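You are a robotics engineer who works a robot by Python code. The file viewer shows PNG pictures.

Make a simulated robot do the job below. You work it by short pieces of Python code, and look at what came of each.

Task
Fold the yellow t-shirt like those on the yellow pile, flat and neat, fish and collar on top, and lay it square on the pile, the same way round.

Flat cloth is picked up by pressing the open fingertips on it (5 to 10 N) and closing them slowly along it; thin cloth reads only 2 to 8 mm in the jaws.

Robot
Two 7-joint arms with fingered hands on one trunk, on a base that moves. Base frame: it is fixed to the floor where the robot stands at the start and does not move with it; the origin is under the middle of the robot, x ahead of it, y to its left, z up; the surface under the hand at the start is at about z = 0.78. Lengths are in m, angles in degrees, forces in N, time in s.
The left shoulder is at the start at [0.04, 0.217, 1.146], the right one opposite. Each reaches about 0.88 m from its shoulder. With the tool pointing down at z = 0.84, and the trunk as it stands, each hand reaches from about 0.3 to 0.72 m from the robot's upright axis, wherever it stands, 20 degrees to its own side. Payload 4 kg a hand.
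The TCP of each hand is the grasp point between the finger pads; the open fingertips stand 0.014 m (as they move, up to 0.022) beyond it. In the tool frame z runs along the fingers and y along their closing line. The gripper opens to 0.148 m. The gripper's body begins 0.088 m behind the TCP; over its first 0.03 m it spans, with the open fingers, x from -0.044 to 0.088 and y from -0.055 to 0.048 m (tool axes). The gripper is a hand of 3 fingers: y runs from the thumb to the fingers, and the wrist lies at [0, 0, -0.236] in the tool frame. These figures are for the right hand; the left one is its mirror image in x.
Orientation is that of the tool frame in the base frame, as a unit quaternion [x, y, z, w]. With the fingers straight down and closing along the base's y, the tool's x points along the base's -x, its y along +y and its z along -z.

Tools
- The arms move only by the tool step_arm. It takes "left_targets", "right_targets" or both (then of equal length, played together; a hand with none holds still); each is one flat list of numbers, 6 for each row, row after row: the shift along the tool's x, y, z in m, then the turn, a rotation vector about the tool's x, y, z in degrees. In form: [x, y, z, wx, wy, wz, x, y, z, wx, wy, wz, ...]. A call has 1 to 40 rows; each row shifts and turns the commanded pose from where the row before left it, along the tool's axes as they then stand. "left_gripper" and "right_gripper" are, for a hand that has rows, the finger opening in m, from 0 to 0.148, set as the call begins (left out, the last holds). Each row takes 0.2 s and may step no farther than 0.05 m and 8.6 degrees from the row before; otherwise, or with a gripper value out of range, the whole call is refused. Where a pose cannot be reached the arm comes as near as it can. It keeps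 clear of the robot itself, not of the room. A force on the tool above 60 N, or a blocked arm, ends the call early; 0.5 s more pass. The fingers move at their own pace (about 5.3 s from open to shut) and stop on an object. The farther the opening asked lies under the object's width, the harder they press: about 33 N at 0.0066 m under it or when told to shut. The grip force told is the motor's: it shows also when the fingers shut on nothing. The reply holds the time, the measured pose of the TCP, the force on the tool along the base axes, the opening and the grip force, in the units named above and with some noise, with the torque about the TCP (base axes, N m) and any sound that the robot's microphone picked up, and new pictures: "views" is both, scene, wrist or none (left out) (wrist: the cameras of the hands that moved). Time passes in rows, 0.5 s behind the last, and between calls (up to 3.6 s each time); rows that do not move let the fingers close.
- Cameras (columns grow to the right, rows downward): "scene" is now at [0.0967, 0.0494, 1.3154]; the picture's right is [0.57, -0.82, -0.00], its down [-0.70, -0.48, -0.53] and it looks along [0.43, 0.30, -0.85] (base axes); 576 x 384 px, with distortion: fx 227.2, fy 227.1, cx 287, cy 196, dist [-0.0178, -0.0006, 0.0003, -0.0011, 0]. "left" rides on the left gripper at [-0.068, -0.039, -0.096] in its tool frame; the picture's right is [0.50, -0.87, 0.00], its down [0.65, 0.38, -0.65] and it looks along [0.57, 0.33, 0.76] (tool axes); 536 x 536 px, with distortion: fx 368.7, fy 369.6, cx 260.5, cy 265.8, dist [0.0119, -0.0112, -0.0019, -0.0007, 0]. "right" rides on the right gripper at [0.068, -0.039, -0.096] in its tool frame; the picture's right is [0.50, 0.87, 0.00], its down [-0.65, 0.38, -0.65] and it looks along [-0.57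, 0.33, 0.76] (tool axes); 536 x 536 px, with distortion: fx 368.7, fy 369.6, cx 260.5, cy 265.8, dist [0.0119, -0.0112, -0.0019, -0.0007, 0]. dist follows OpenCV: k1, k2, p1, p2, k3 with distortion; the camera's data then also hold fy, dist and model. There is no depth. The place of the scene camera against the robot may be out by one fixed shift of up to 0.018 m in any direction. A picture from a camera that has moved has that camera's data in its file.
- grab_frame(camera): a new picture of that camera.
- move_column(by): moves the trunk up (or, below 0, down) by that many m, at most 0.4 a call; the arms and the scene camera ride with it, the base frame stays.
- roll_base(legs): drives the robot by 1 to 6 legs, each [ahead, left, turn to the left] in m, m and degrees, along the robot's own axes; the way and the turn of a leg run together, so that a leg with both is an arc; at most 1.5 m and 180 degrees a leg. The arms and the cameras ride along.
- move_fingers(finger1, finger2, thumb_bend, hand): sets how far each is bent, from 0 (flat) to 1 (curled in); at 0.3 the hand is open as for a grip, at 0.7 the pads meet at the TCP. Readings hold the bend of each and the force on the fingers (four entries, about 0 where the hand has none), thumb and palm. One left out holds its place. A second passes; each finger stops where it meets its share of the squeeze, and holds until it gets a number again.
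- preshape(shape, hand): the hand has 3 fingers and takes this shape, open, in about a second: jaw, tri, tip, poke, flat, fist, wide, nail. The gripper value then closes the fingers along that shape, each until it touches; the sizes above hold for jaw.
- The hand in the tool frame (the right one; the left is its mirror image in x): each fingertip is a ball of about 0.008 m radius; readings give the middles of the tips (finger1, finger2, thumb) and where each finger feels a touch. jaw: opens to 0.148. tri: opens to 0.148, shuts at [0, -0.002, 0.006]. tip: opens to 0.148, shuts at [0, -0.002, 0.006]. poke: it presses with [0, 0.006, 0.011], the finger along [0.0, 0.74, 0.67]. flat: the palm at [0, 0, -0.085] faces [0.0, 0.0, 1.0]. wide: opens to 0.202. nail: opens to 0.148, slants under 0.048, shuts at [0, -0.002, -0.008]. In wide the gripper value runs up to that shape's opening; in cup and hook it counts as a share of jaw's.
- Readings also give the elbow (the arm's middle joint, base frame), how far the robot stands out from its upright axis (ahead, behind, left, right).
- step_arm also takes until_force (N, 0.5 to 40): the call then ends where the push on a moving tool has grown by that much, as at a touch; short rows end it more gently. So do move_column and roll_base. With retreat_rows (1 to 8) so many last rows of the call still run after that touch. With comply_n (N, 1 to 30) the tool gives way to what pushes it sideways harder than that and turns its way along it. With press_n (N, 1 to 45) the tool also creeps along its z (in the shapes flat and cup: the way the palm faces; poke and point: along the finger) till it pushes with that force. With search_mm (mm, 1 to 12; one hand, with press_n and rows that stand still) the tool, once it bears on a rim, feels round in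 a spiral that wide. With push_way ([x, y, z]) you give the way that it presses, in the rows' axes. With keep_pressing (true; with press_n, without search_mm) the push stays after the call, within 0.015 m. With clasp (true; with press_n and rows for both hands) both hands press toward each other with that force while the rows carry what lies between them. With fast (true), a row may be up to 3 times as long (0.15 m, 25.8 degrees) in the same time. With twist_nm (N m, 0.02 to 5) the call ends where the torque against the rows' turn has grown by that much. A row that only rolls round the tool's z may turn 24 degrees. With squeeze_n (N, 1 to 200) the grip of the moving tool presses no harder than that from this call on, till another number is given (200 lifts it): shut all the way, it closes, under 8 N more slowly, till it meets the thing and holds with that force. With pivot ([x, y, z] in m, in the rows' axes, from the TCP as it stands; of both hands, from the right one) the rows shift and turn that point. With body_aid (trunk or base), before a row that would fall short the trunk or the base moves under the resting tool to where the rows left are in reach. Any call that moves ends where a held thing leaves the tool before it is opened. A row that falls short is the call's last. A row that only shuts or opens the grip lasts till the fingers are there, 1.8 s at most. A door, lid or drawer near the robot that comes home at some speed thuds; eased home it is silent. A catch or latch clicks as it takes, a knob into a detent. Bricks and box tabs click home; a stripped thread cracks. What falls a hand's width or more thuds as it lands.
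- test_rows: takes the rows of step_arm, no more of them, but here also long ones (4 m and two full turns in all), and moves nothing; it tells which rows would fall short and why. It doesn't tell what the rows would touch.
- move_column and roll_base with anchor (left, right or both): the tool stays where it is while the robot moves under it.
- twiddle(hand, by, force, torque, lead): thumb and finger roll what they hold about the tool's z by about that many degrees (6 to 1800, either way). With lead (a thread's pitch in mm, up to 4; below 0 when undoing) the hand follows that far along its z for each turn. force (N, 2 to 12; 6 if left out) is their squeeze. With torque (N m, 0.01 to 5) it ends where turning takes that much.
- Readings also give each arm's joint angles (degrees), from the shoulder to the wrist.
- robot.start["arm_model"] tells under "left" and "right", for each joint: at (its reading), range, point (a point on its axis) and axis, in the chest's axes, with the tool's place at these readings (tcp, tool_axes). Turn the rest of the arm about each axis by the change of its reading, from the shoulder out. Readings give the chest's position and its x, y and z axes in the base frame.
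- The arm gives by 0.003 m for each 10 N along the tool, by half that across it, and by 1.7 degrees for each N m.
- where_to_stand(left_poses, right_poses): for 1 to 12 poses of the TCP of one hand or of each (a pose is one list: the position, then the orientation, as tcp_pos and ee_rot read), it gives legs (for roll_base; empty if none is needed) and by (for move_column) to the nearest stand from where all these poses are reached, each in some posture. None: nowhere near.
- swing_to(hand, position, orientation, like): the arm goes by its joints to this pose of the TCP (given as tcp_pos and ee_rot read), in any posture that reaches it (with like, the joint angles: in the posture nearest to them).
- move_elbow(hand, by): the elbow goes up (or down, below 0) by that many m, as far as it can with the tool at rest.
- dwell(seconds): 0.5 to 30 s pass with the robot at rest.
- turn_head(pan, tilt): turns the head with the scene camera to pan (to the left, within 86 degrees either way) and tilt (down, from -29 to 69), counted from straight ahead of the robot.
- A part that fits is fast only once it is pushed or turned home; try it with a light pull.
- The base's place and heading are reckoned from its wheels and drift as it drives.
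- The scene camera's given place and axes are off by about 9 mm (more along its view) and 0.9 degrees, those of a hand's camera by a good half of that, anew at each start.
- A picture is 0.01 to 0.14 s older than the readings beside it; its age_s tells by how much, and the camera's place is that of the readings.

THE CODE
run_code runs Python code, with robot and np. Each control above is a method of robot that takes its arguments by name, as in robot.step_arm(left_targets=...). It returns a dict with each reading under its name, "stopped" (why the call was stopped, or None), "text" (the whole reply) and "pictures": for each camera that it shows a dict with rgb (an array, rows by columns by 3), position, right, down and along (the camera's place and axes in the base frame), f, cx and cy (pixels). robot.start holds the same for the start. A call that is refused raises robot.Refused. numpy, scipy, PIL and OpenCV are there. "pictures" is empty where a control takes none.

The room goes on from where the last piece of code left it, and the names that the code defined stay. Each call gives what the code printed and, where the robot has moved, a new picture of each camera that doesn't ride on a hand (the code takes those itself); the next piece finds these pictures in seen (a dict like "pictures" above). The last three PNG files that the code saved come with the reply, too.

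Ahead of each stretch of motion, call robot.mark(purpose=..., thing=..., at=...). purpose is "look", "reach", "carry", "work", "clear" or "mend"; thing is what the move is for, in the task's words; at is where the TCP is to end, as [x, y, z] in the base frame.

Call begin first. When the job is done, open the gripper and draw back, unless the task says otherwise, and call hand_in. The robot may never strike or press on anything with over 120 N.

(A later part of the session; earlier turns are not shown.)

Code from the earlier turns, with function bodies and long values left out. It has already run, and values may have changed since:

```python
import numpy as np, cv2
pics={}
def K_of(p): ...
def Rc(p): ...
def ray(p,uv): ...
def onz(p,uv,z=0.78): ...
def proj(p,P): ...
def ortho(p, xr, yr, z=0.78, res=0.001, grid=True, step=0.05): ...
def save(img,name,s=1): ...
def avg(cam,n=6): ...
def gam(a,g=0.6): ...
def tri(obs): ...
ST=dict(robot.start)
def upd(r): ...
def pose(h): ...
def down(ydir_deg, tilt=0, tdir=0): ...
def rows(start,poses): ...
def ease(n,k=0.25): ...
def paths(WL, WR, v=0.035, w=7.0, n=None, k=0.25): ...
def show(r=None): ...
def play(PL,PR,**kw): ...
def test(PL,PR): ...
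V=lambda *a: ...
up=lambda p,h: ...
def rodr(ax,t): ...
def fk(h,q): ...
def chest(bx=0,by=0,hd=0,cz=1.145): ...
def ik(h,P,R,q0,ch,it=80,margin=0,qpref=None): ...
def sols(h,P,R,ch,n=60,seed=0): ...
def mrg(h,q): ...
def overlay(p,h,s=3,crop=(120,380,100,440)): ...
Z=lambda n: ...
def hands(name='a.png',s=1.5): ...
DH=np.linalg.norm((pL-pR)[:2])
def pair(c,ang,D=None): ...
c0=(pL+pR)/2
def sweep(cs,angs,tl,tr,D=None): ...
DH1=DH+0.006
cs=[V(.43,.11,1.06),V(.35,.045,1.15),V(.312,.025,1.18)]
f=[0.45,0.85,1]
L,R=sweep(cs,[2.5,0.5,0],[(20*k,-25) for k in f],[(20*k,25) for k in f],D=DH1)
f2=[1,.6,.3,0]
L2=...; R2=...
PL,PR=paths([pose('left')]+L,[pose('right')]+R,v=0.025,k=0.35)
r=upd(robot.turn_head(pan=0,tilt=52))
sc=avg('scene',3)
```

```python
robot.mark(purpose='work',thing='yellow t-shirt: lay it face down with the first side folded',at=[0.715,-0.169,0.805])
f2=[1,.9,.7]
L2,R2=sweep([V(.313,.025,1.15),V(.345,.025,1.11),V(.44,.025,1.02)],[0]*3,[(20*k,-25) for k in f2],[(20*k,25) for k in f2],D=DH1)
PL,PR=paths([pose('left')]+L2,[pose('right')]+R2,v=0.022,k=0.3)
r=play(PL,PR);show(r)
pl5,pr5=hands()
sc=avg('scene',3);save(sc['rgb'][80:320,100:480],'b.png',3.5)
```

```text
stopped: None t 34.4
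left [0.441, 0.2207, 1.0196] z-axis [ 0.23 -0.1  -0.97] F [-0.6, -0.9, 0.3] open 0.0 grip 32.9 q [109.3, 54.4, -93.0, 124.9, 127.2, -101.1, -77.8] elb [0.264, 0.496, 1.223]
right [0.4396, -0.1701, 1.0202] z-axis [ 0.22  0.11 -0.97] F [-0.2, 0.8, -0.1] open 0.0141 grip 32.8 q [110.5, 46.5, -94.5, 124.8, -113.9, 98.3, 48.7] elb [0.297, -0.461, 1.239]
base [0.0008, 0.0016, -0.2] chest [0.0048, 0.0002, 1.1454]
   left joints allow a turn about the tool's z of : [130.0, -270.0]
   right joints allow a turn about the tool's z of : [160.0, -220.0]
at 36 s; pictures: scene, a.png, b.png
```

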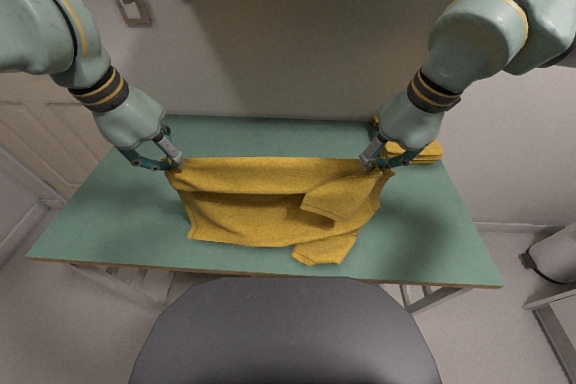

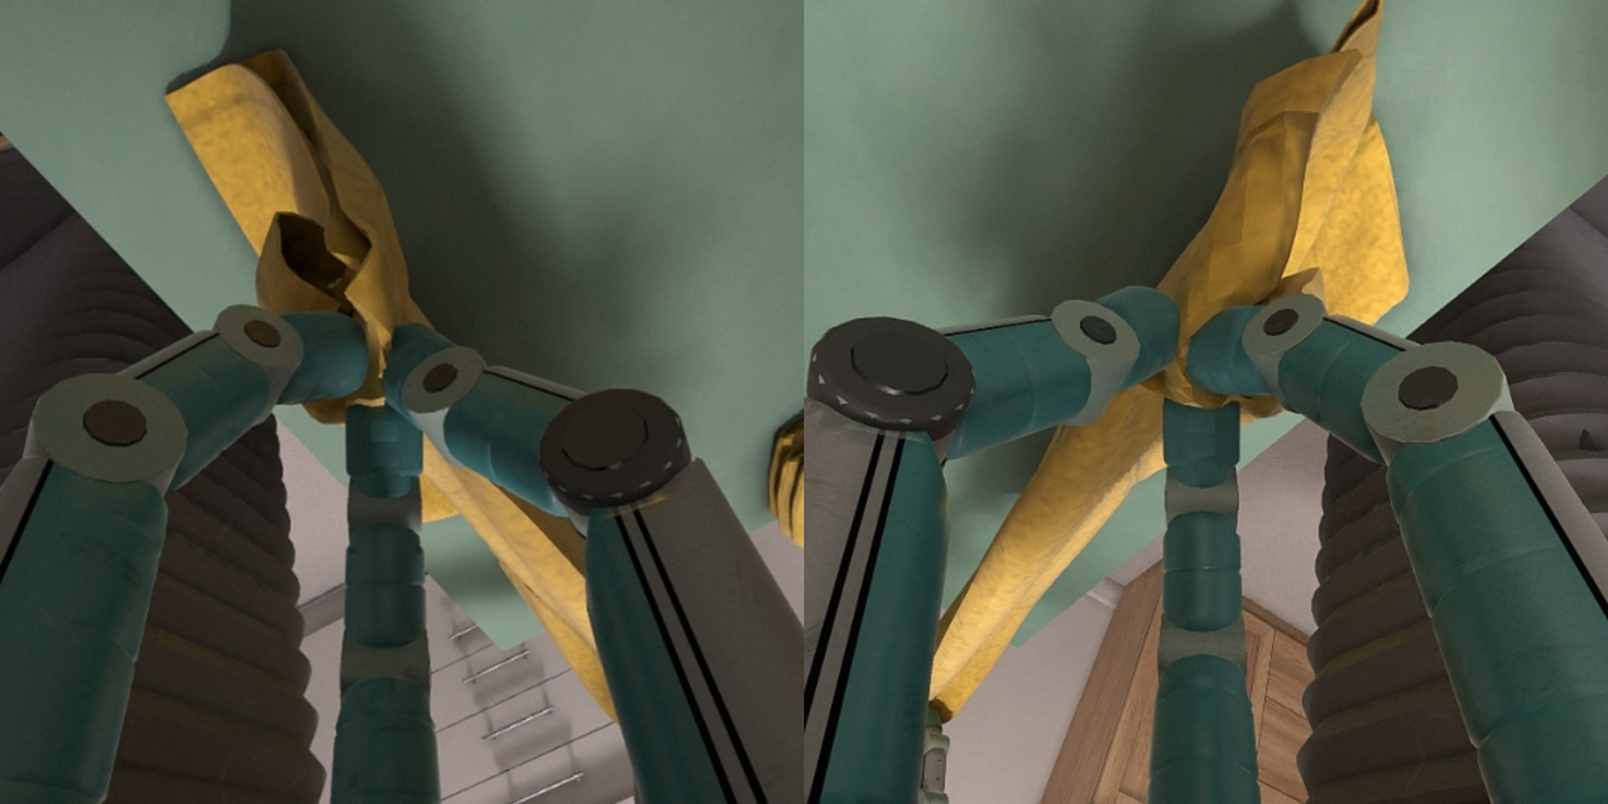

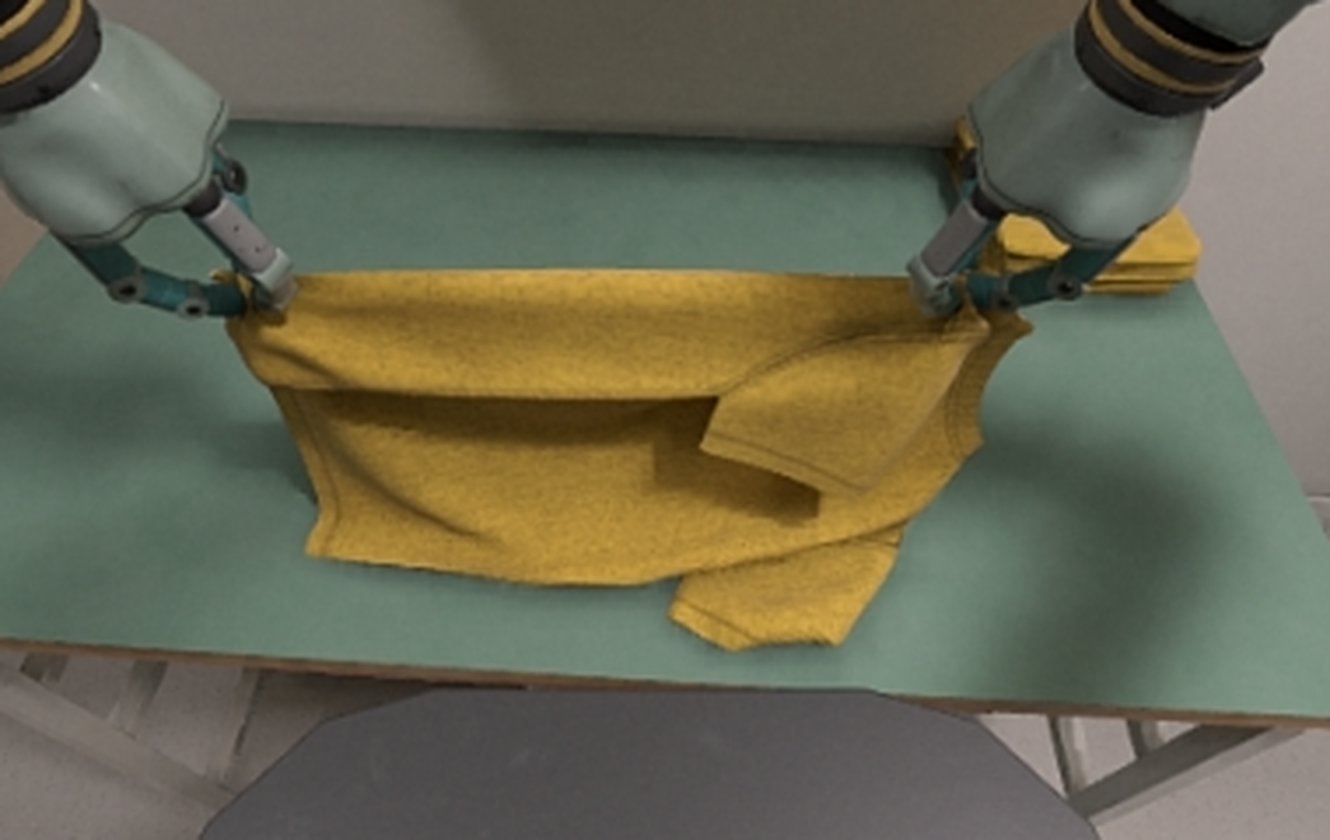

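```python
r=upd(robot.roll_base(legs=[[0.05,0,0]]));show(r)
sc=avg('scene',3);save(sc['rgb'][80:320,100:480],'b.png',3.5)
f2=[.45,.2]
L2,R2=sweep([V(.585,.025,0.935),V(.66,.025,0.872)],[0]*2,[(20*k,-25) for k in f2],[(20*k,25) for k in f2],D=DH1)
PL,PR=paths([pose('left')]+L2,[pose('right')]+R2,v=0.022,k=0.3)
test(PL,PR)
# shelf from the two base places
```

```text
stopped: None t 38.6
left [0.4899, 0.221, 1.0205] z-axis [ 0.23 -0.1  -0.97] F [0.3, -0.9, 0.1] open 0.0 grip 33.3 q [109.3, 54.5, -93.0, 125.0, 127.1, -101.1, -77.8] elb [0.314, 0.497, 1.223]
right [0.4887, -0.1698, 1.0212] z-axis [ 0.22  0.11 -0.97] F [-0.3, 0.9, -0.8] open 0.0141 grip 33.3 q [110.5, 46.6, -94.4, 125.0, -113.9, 98.3, 48.8] elb [0.347, -0.461, 1.239]
base [0.0496, -0.0039, 0.3] chest [0.0539, 0.0004, 1.1454]
every row is in reach
at 39 s; pictures: scene, b.png
```

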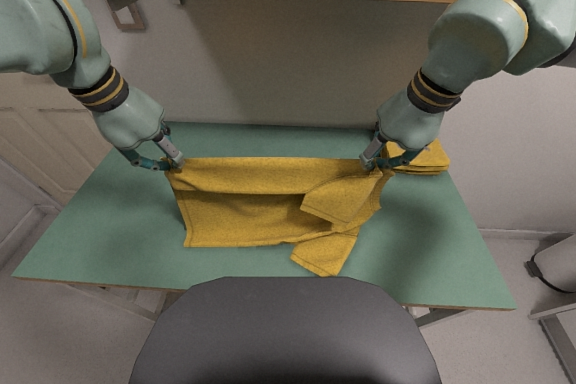

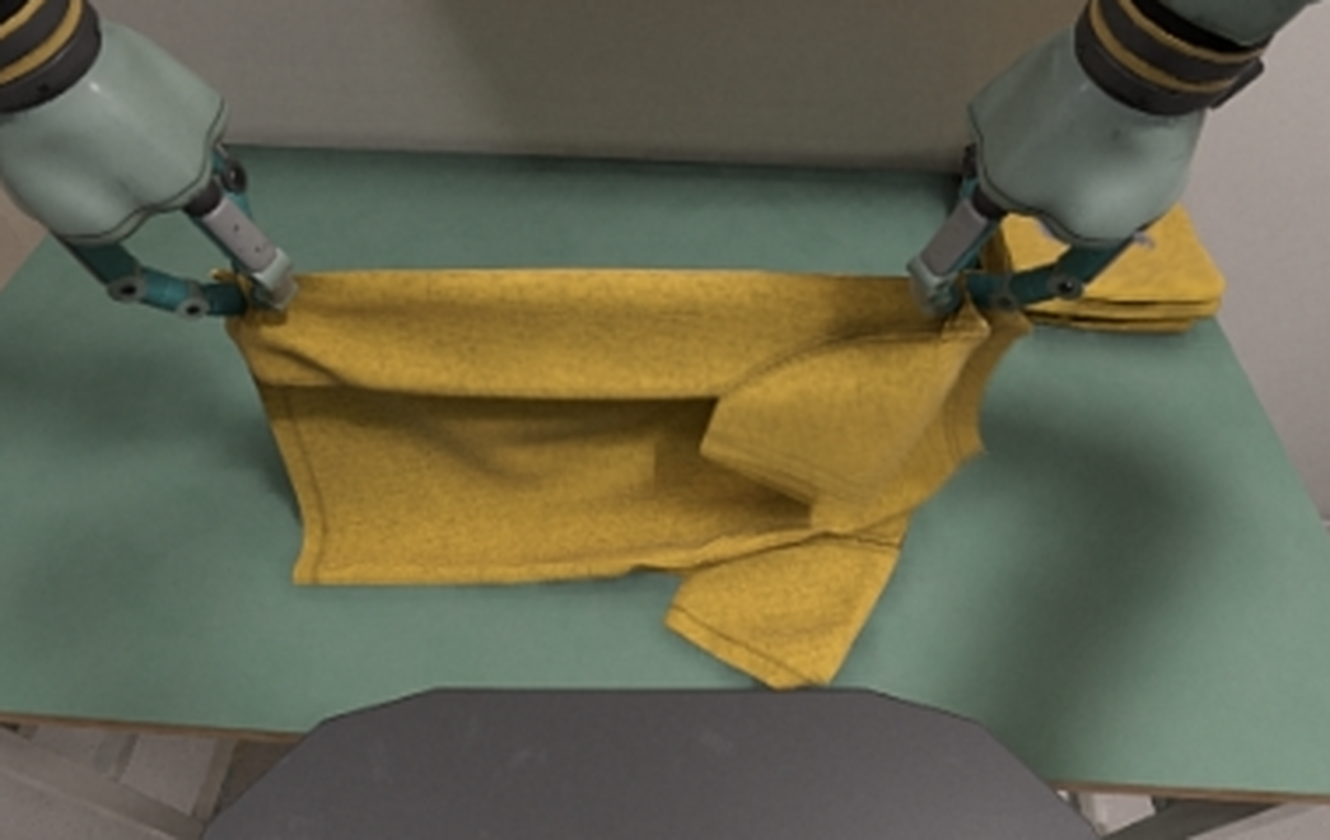

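```python
pics['s4']=sc
f2=[.45,.2,0]
L2,R2=sweep([V(.585,.025,0.935),V(.66,.025,0.872),V(.715,.025,0.828)],[0]*3,[(20*k,-25) for k in f2],[(20*k,25) for k in f2],D=DH1)
PL,PR=paths([pose('left')]+L2,[pose('right')]+R2,v=0.02,k=0.3)
test(PL,PR)
r=play(PL,PR);show(r)
pl5,pr5=hands()
sc=avg('scene',4);save(sc['rgb'][80:320,100:480],'b.png',3.5)
save(ortho(sc,(0.28,0.82),(-0.36,0.36),z=0.785,res=0.0006),'c.png')
```

```text
every row is in reach
stopped: None t 45.9
left [0.7161, 0.2204, 0.8274] z-axis [ 0. -0. -1.] F [0.0, -0.5, -0.1] open 0.0 grip 32.7 q [82.5, 18.1, -89.1, 41.2, 117.1, -100.1, -125.8] elb [0.444, 0.302, 1.1]
right [0.7165, -0.169, 0.827] z-axis [ 0. -0. -1.] F [-0.7, 0.8, -0.3] open 0.0138 grip 33.0 q [87.1, 12.2, -105.0, 39.6, -107.5, 92.7, -1.0] elb [0.453, -0.265, 1.12]
base [0.0496, -0.0039, 0.3] chest [0.0572, 0.0004, 1.1453]
   left joints allow a turn about the tool's z of : [40.0, -310.0]
   right joints allow a turn about the tool's z of : [180.0, -170.0]
at 46 s; pictures: scene, a.png, b.png, c.png
```

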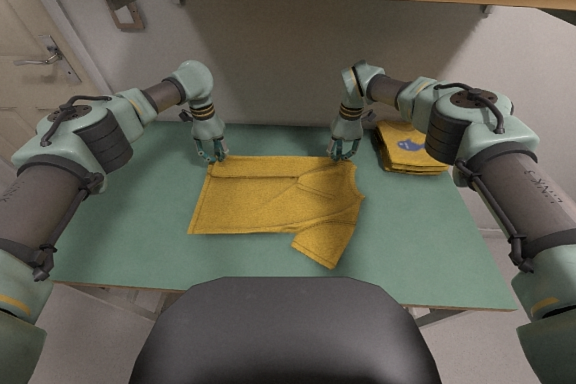

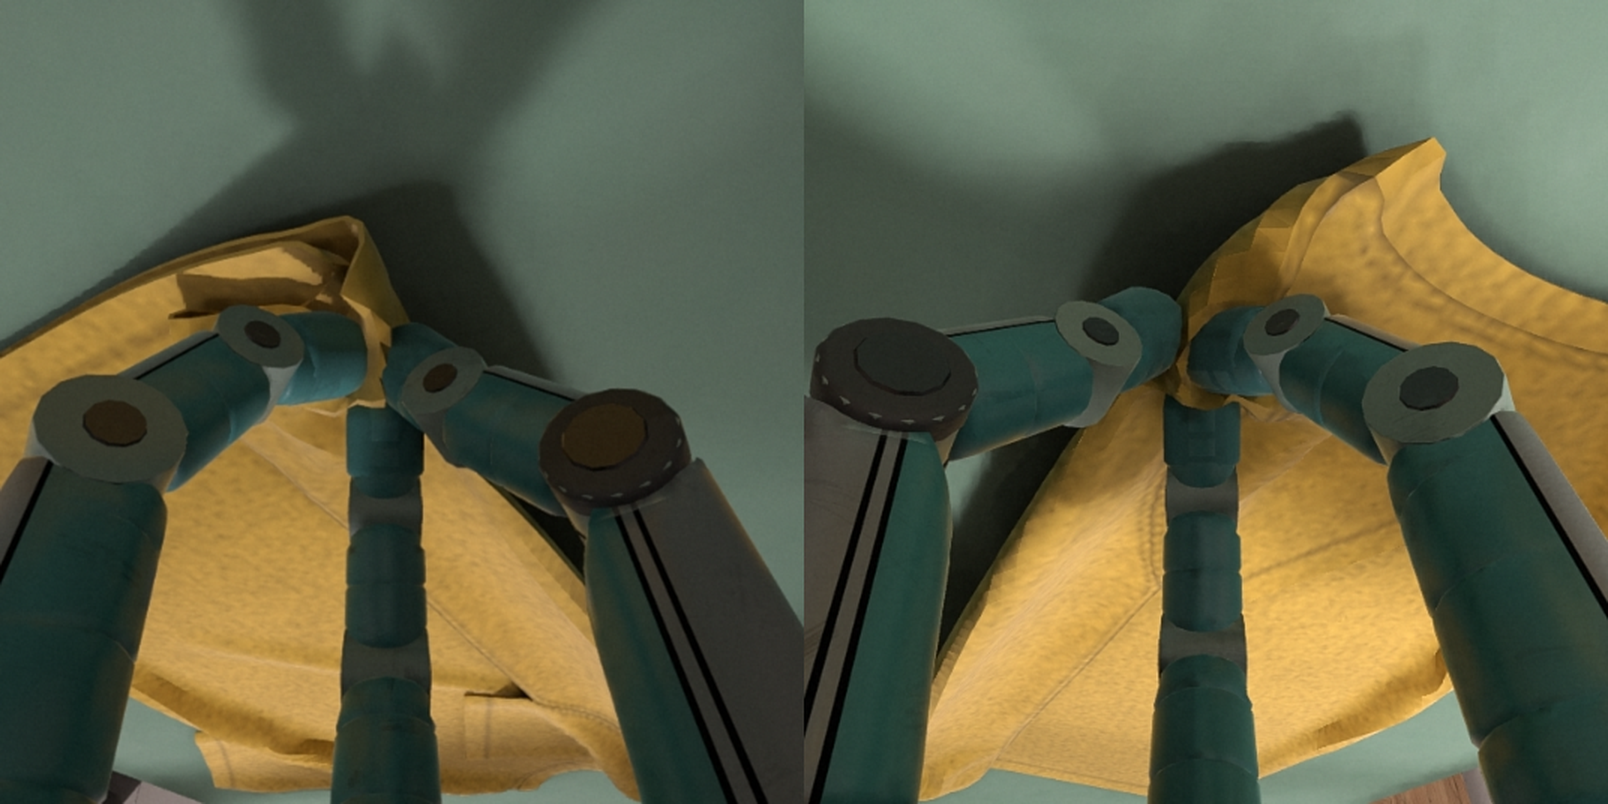

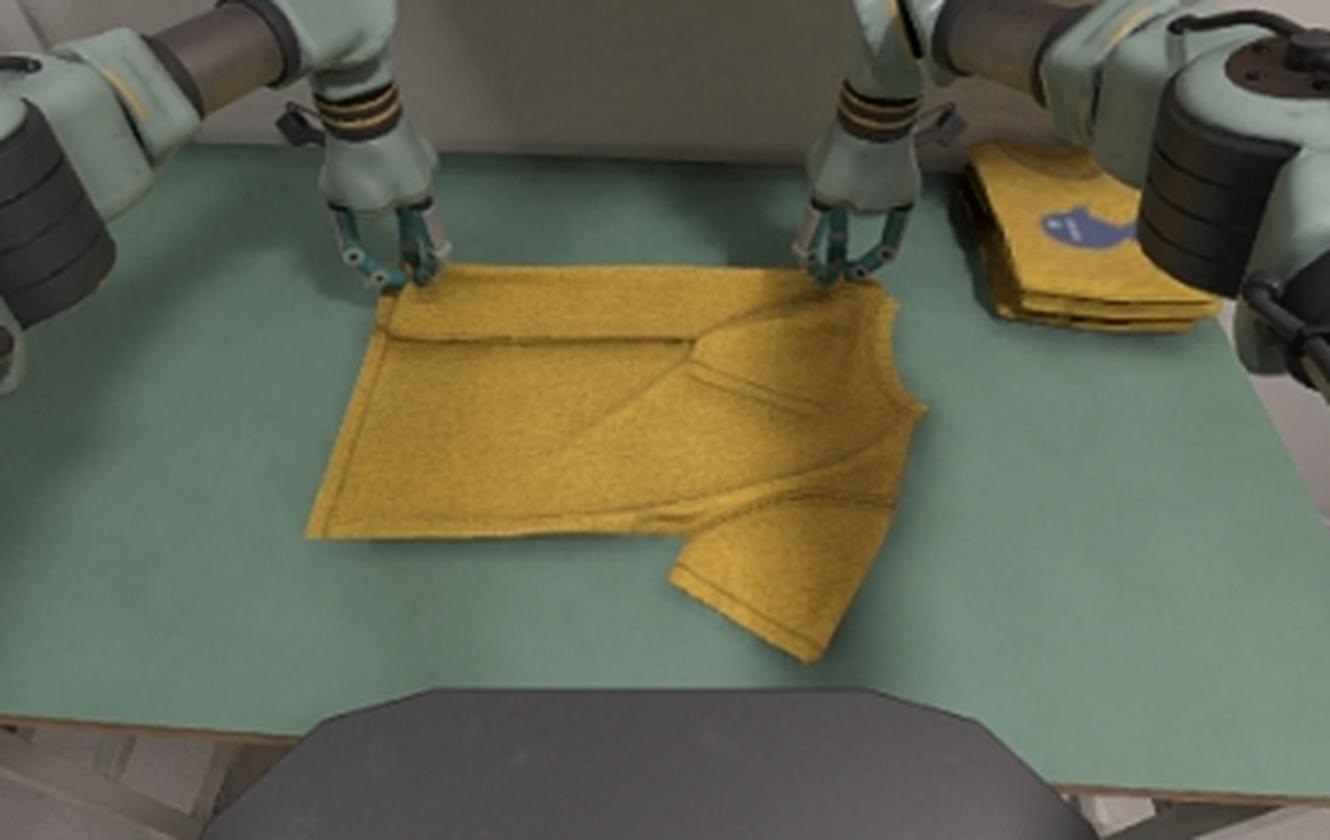

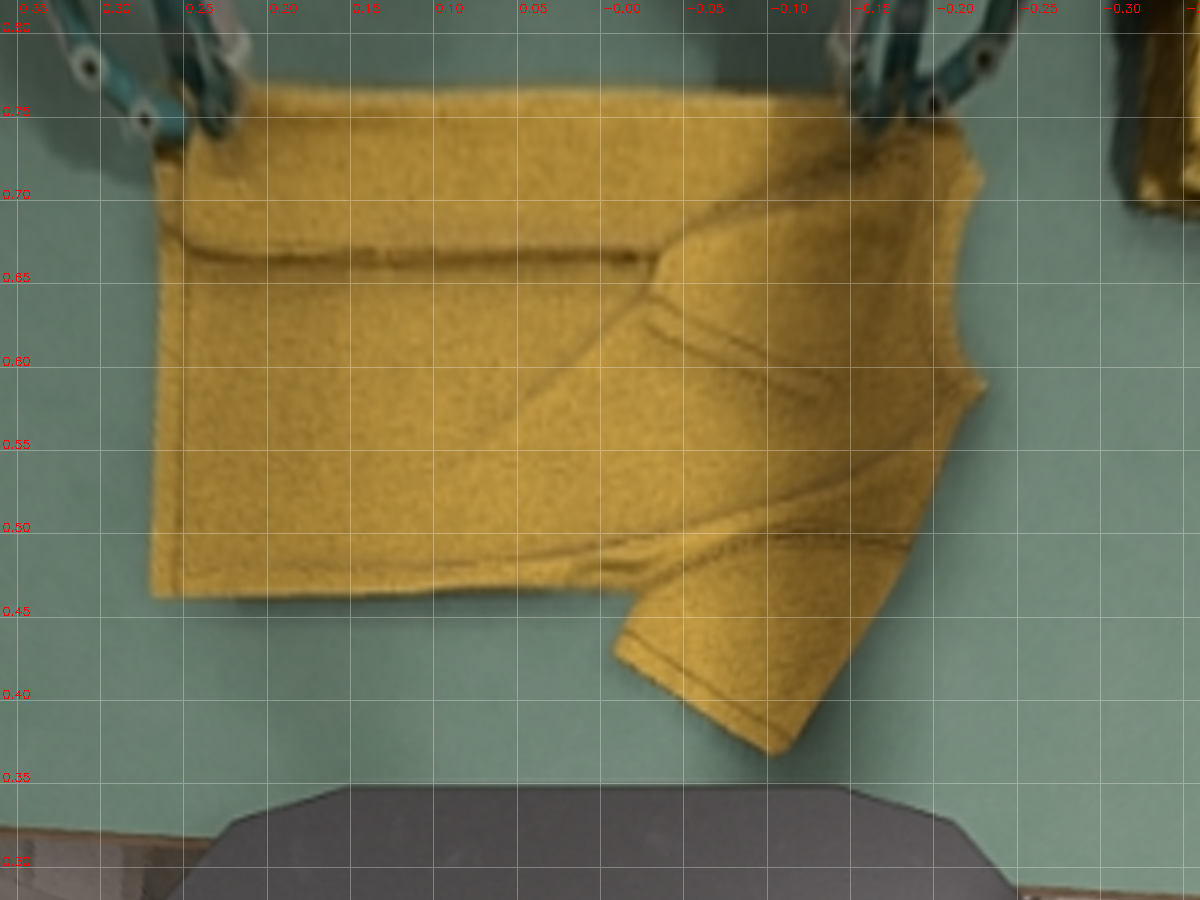

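```python
L2,R2=sweep([V(.724,.025,0.811)],[0],[(0,0)],[(0,0)],D=DH1)
PL,PR=paths([pose('left')]+L2,[pose('right')]+R2,n=3)
r=play(PL,PR)
robot.mark(purpose='clear',thing='yellow t-shirt: let go of the first fold',at=[0.72,-0.169,0.86])
pL,RL=pose('left');pR,RR=pose('right')
hs=[0,0,0,0,0,0.002,0.006,0.012,0.022,0.034,0.046]
r=play([(up(pL,h),RL) for h in hs],[(up(pR,h),RR) for h in hs],left_gripper=0.04,right_gripper=0.04);show(r)
pl5,pr5=hands()
sc=avg('scene',4);save(sc['rgb'][80:320,100:480],'b.png',3.5)
save(ortho(sc,(0.28,0.82),(-0.36,0.36),z=0.785,res=0.0006),'c.png')
```

```text
stopped: None t 51.6
left [0.7239, 0.22, 0.8569] z-axis [-0.  0. -1.] F [-0.3, 0.4, -0.4] open 0.0408 grip 0.0 q [84.7, 16.2, -86.9, 37.1, 118.4, -105.0, -126.0] elb [0.4479, 0.29, 1.115]
right [0.7236, -0.1697, 0.8574] z-axis [ 0. -0. -1.] F [-0.5, 0.0, -0.4] open 0.0403 grip 0.0 q [89.8, 11.1, -105.6, 36.7, -106.8, 96.1, -4.5] elb [0.455, -0.258, 1.137]
base [0.0496, -0.0039, 0.3] chest [0.0572, 0.0004, 1.1453]
   left joints allow a turn about the tool's z of : [40.0, -310.0]
   right joints allow a turn about the tool's z of : [180.0, -160.0]
at 52 s; pictures: scene, a.png, b.png, c.png
```

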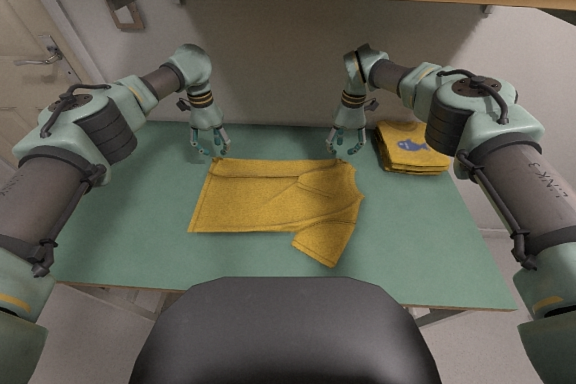

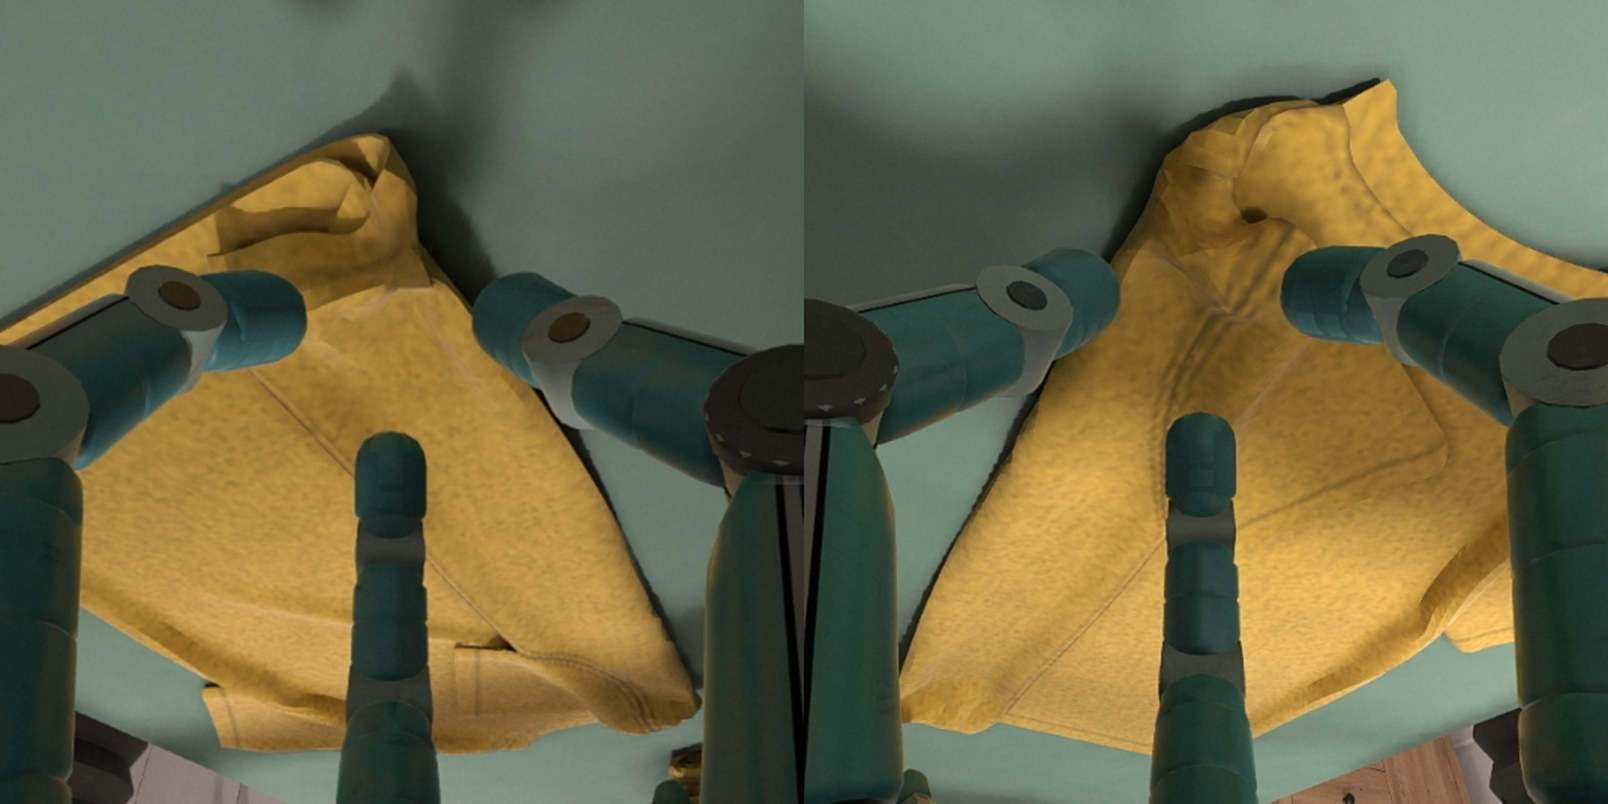

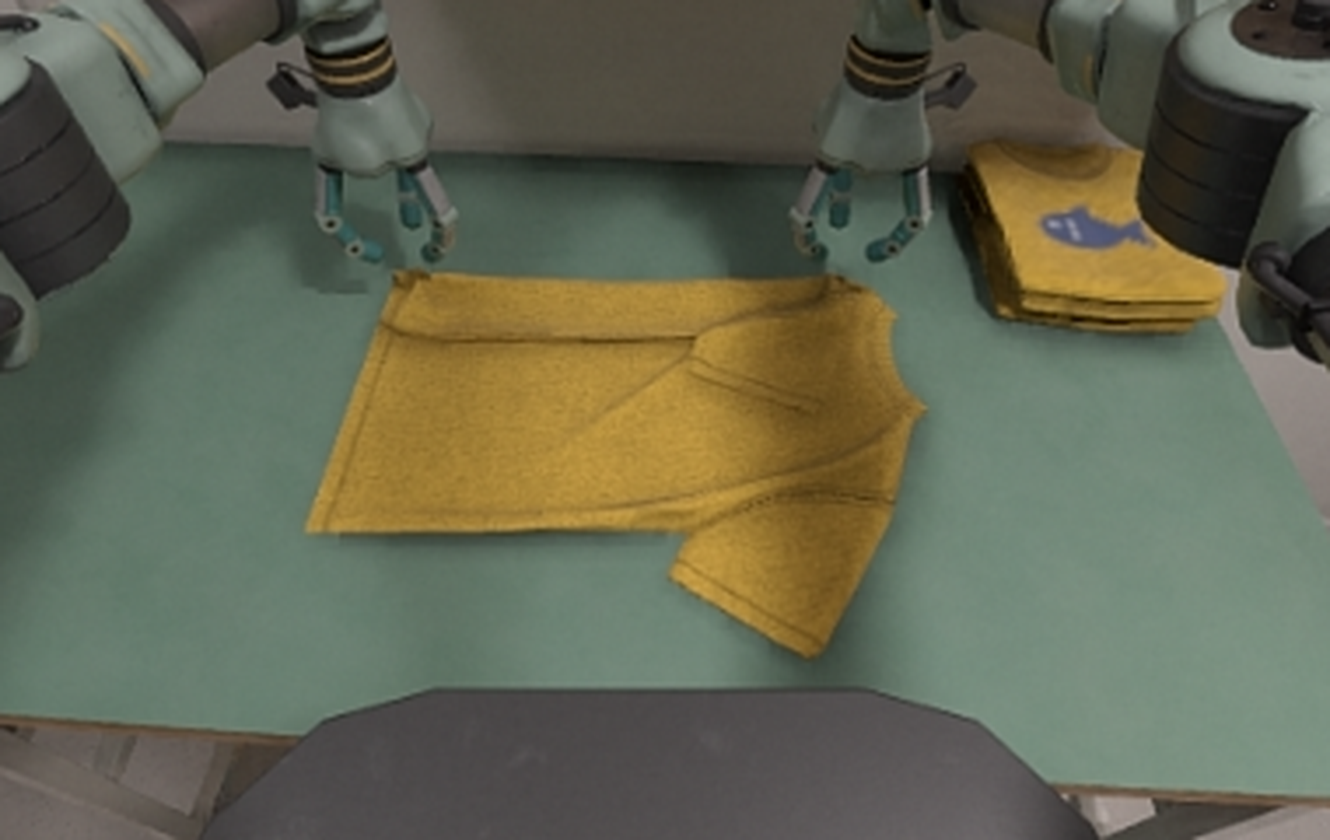

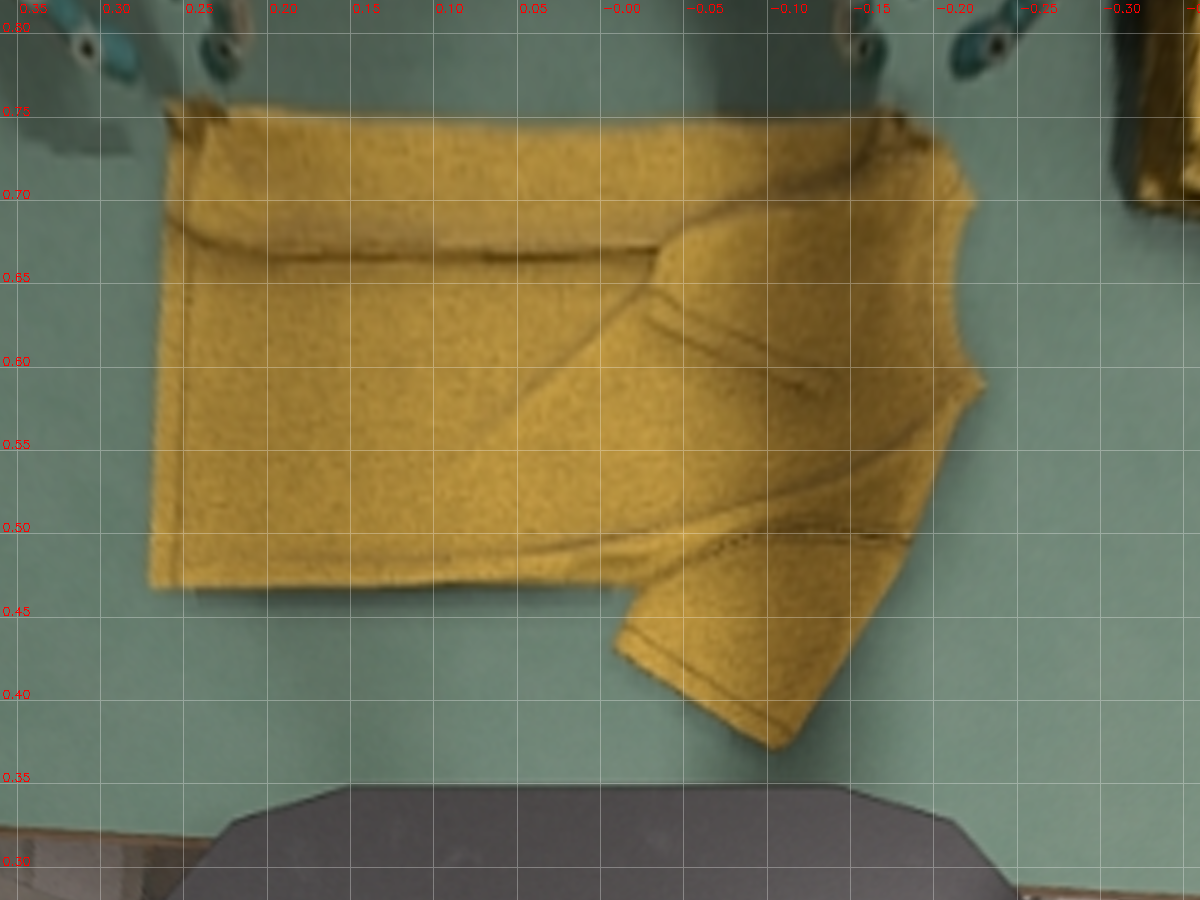

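```python
pics['l6']=pl5;pics['r6']=pr5;pics['s6']=sc
save(np.hstack([ortho(pl5,(0.42,0.78),(0.0,0.30),z=0.79,res=0.0004,step=0.02),ortho(pr5,(0.42,0.78),(-0.26,0.04),z=0.79,res=0.0004,step=0.02)]),'c.png')
hL=V(0.476,0.232,0.78);hR=V(0.396,-0.107,0.78)
RL2=down(180);RR2=down(135)
PL,PR=paths([pose('left'),(V(0.62,0.226,0.875),RL2),(up(hL,0.075),RL2)],[pose('right'),(V(0.58,-0.14,0.88),down(160)),(up(hR,0.075),RR2)],v=0.04)
test(PL,PR)
robot.mark(purpose='reach',thing='yellow t-shirt: near hem corner and sleeve tip',at=list(up(hR,0.016)))
r=play(PL,PR);show(r)
pl7,pr7=hands()
save(np.hstack([ortho(pl7,(0.32,0.62),(0.04,0.32),z=0.783,res=0.0004,step=0.02),ortho(pr7,(0.32,0.62),(-0.22,0.06),z=0.783,res=0.0004,step=0.02)]),'b.png')
```

```text
every row is in reach
stopped: None t 55.3
left [0.4763, 0.2317, 0.8557] z-axis [-0.01 -0.   -1.  ] F [0.0, 0.1, 0.3] open 0.0408 grip 0.1 q [88.7, 50.1, -98.6, 118.8, 114.9, -98.5, -80.7] elb [0.347, 0.478, 1.135]
right [0.3959, -0.1051, 0.8556] z-axis [-0.  0. -1.] F [-0.1, -0.5, 0.0] open 0.0403 grip 0.0 q [86.3, 31.8, -97.4, 132.3, -130.8, 102.7, 114.5] elb [0.416, -0.383, 1.121]
base [0.0496, -0.0039, 0.3] chest [0.0555, 0.0008, 1.1449]
   left joints allow a turn about the tool's z of : [120.0, -270.0]
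   right joints allow a turn about the tool's z of : [90.0, -310.0]
at 55 s; pictures: scene, c.png, a.png, b.png
```

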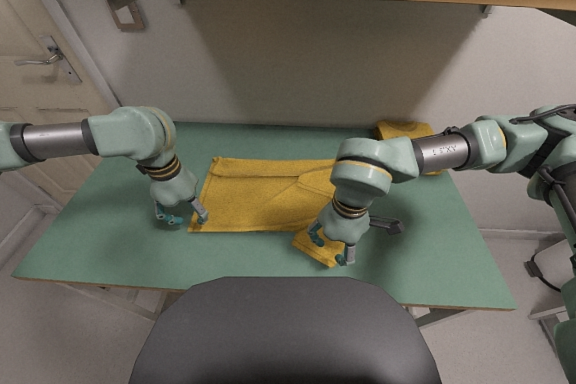

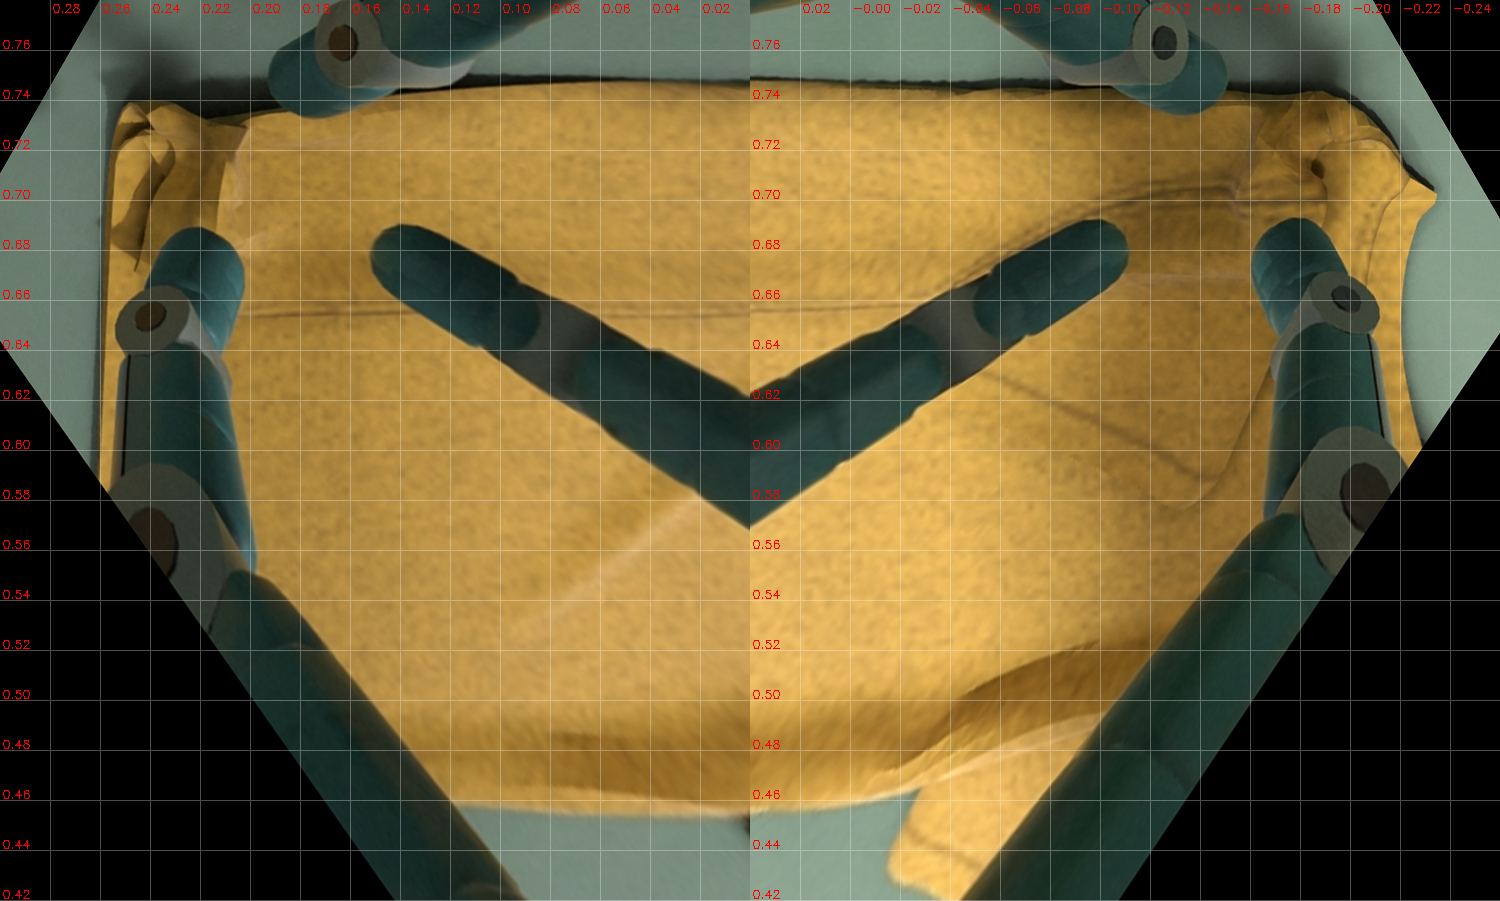

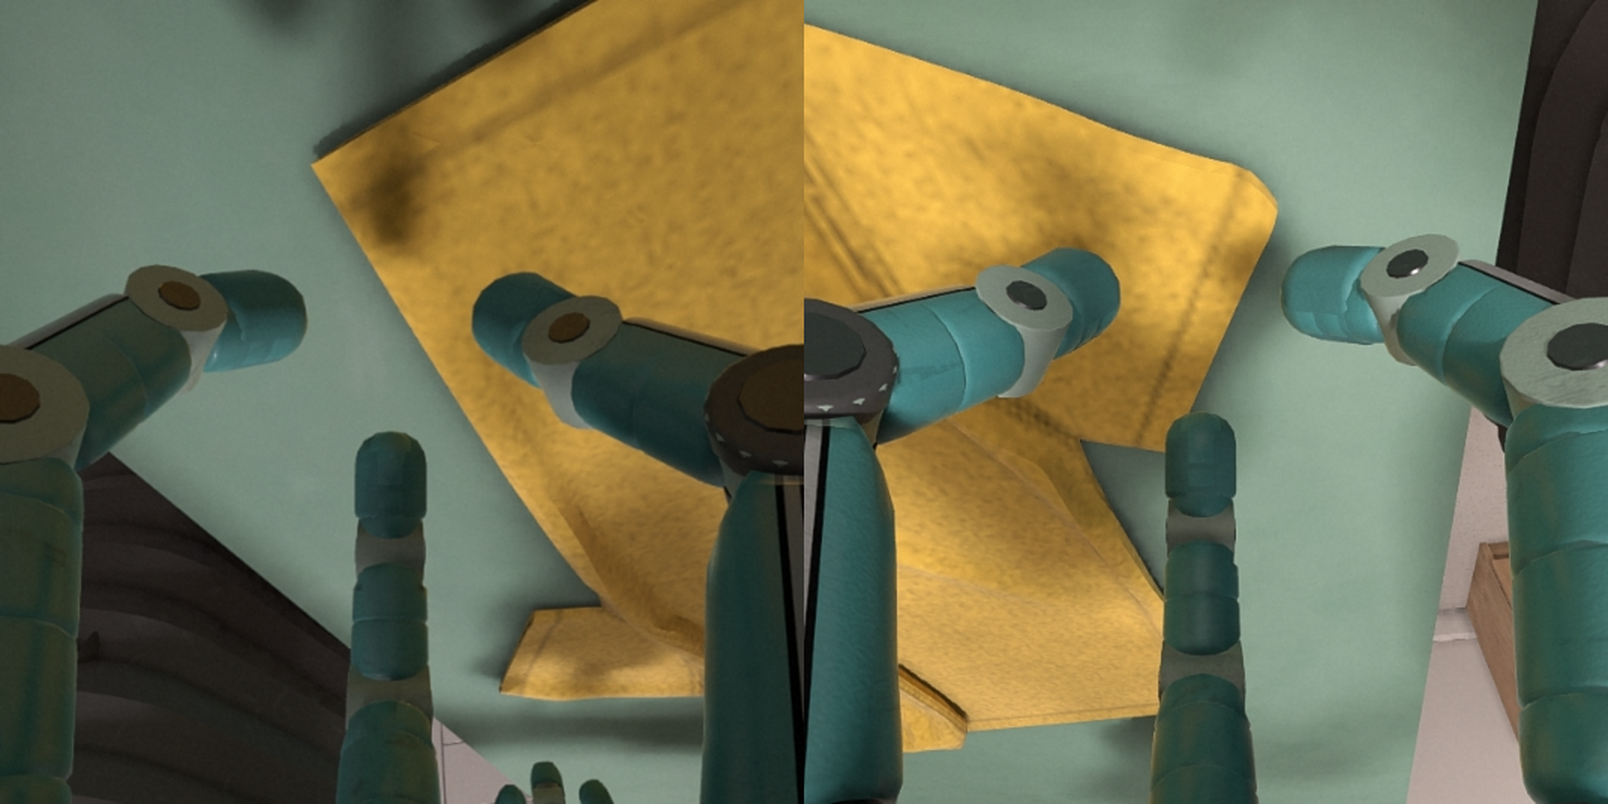

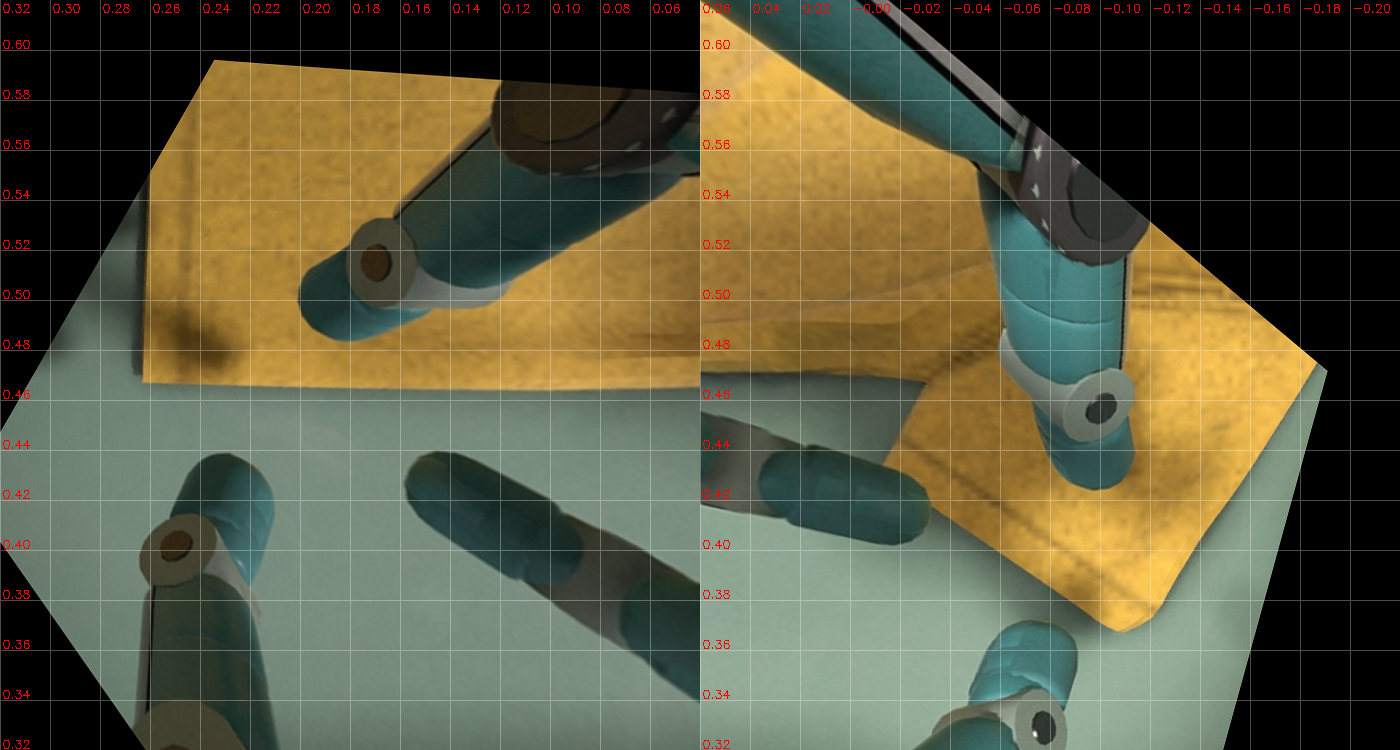

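```python
hL=V(0.482,0.233,0.78);hR=V(0.398,-0.106,0.78)
PL,PR=paths([pose('left'),(up(hL,0.021),RL2)],[pose('right'),(up(hR,0.021),RR2)],n=4)
r=play(PL,PR)
r=upd(robot.step_arm(left_targets=Z(4),right_targets=Z(4),press_n=7));show(r)
def closerows(h,d,n=9,m=6):
    s=pose(h)[1].inv().apply(d)/m
    return [float(x) for i in range(n) for x in ([s[0],s[1],0,0,0,0] if i<m else [0]*6)]
r=upd(robot.step_arm(left_targets=closerows('left',V(0.016,-0.009,0)),right_targets=closerows('right',V(0.010,0.004,0)),press_n=7,left_gripper=0.0,right_gripper=0.0));show(r)
print(ST['left_fingertips'],ST['right_fingertips'])
pl8,pr8=hands()
sc=avg('scene',4);save(sc['rgb'][80:320,100:480],'b.png',3.5)
```

```text
stopped: None t 57.8
left [0.4822, 0.2333, 0.796] z-axis [ 0.01  0.   -1.  ] F [-0.4, -0.5, 8.4] open 0.0411 grip 0.1 q [80.1, 48.8, -98.5, 115.0, 104.4, -93.7, -83.8] elb [0.348, 0.472, 1.096]
right [0.3985, -0.106, 0.7959] z-axis [ 0.  0. -1.] F [-0.5, -0.6, 7.7] open 0.041 grip 0.0 q [79.5, 31.5, -102.0, 128.6, -138.6, 98.5, 114.1] elb [0.411, -0.382, 1.08]
base [0.0496, -0.0039, 0.3] chest [0.0538, 0.0005, 1.1451]
   left_mean force : [-0.05, -0.04, 2.68]
   right_mean force : [-0.22, -0.02, 1.9]
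   left joints allow a turn about the tool's z of : [90.0, -260.0]
   right joints allow a turn about the tool's z of : [80.0, -320.0]
stopped: None t 60.3
left [0.4998, 0.223, 0.7961] z-axis [ 0.01  0.   -1.  ] F [0.9, -0.7, 6.5] open 0.0024 grip 33.0 q [80.3, 46.2, -98.1, 111.5, 105.4, -93.8, -84.9] elb [0.36, 0.46, 1.095]
right [0.4087, -0.1027, 0.7943] z-axis [-0.  0. -1.] F [-0.2, 0.2, 2.3] open 0.0175 grip 33.3 q [79.6, 30.9, -101.6, 126.3, -137.5, 98.1, 112.5] elb [0.413, -0.379, 1.08]
base [0.0497, -0.0039, 0.3] chest [0.0551, 0.0004, 1.1449]
   left_mean force : [-0.63, 0.26, 7.51]
   right_mean force : [-1.94, 1.39, 6.58]
   left joints allow a turn about the tool's z of : [90.0, -260.0]
   right joints allow a turn about the tool's z of : [80.0, -320.0]
[[-0.0107, 0.0055, 0.0041], [0.0081, 0.0068, 0.0064], [-0.0001, -0.0048, 0.0057]] [[0.0018, -0.0022, 0.0035], [-0.012, 0.004, 0.0044], [0.0006, -0.0173, 0.0029]]
at 62 s; pictures: scene, a.png, b.png
```

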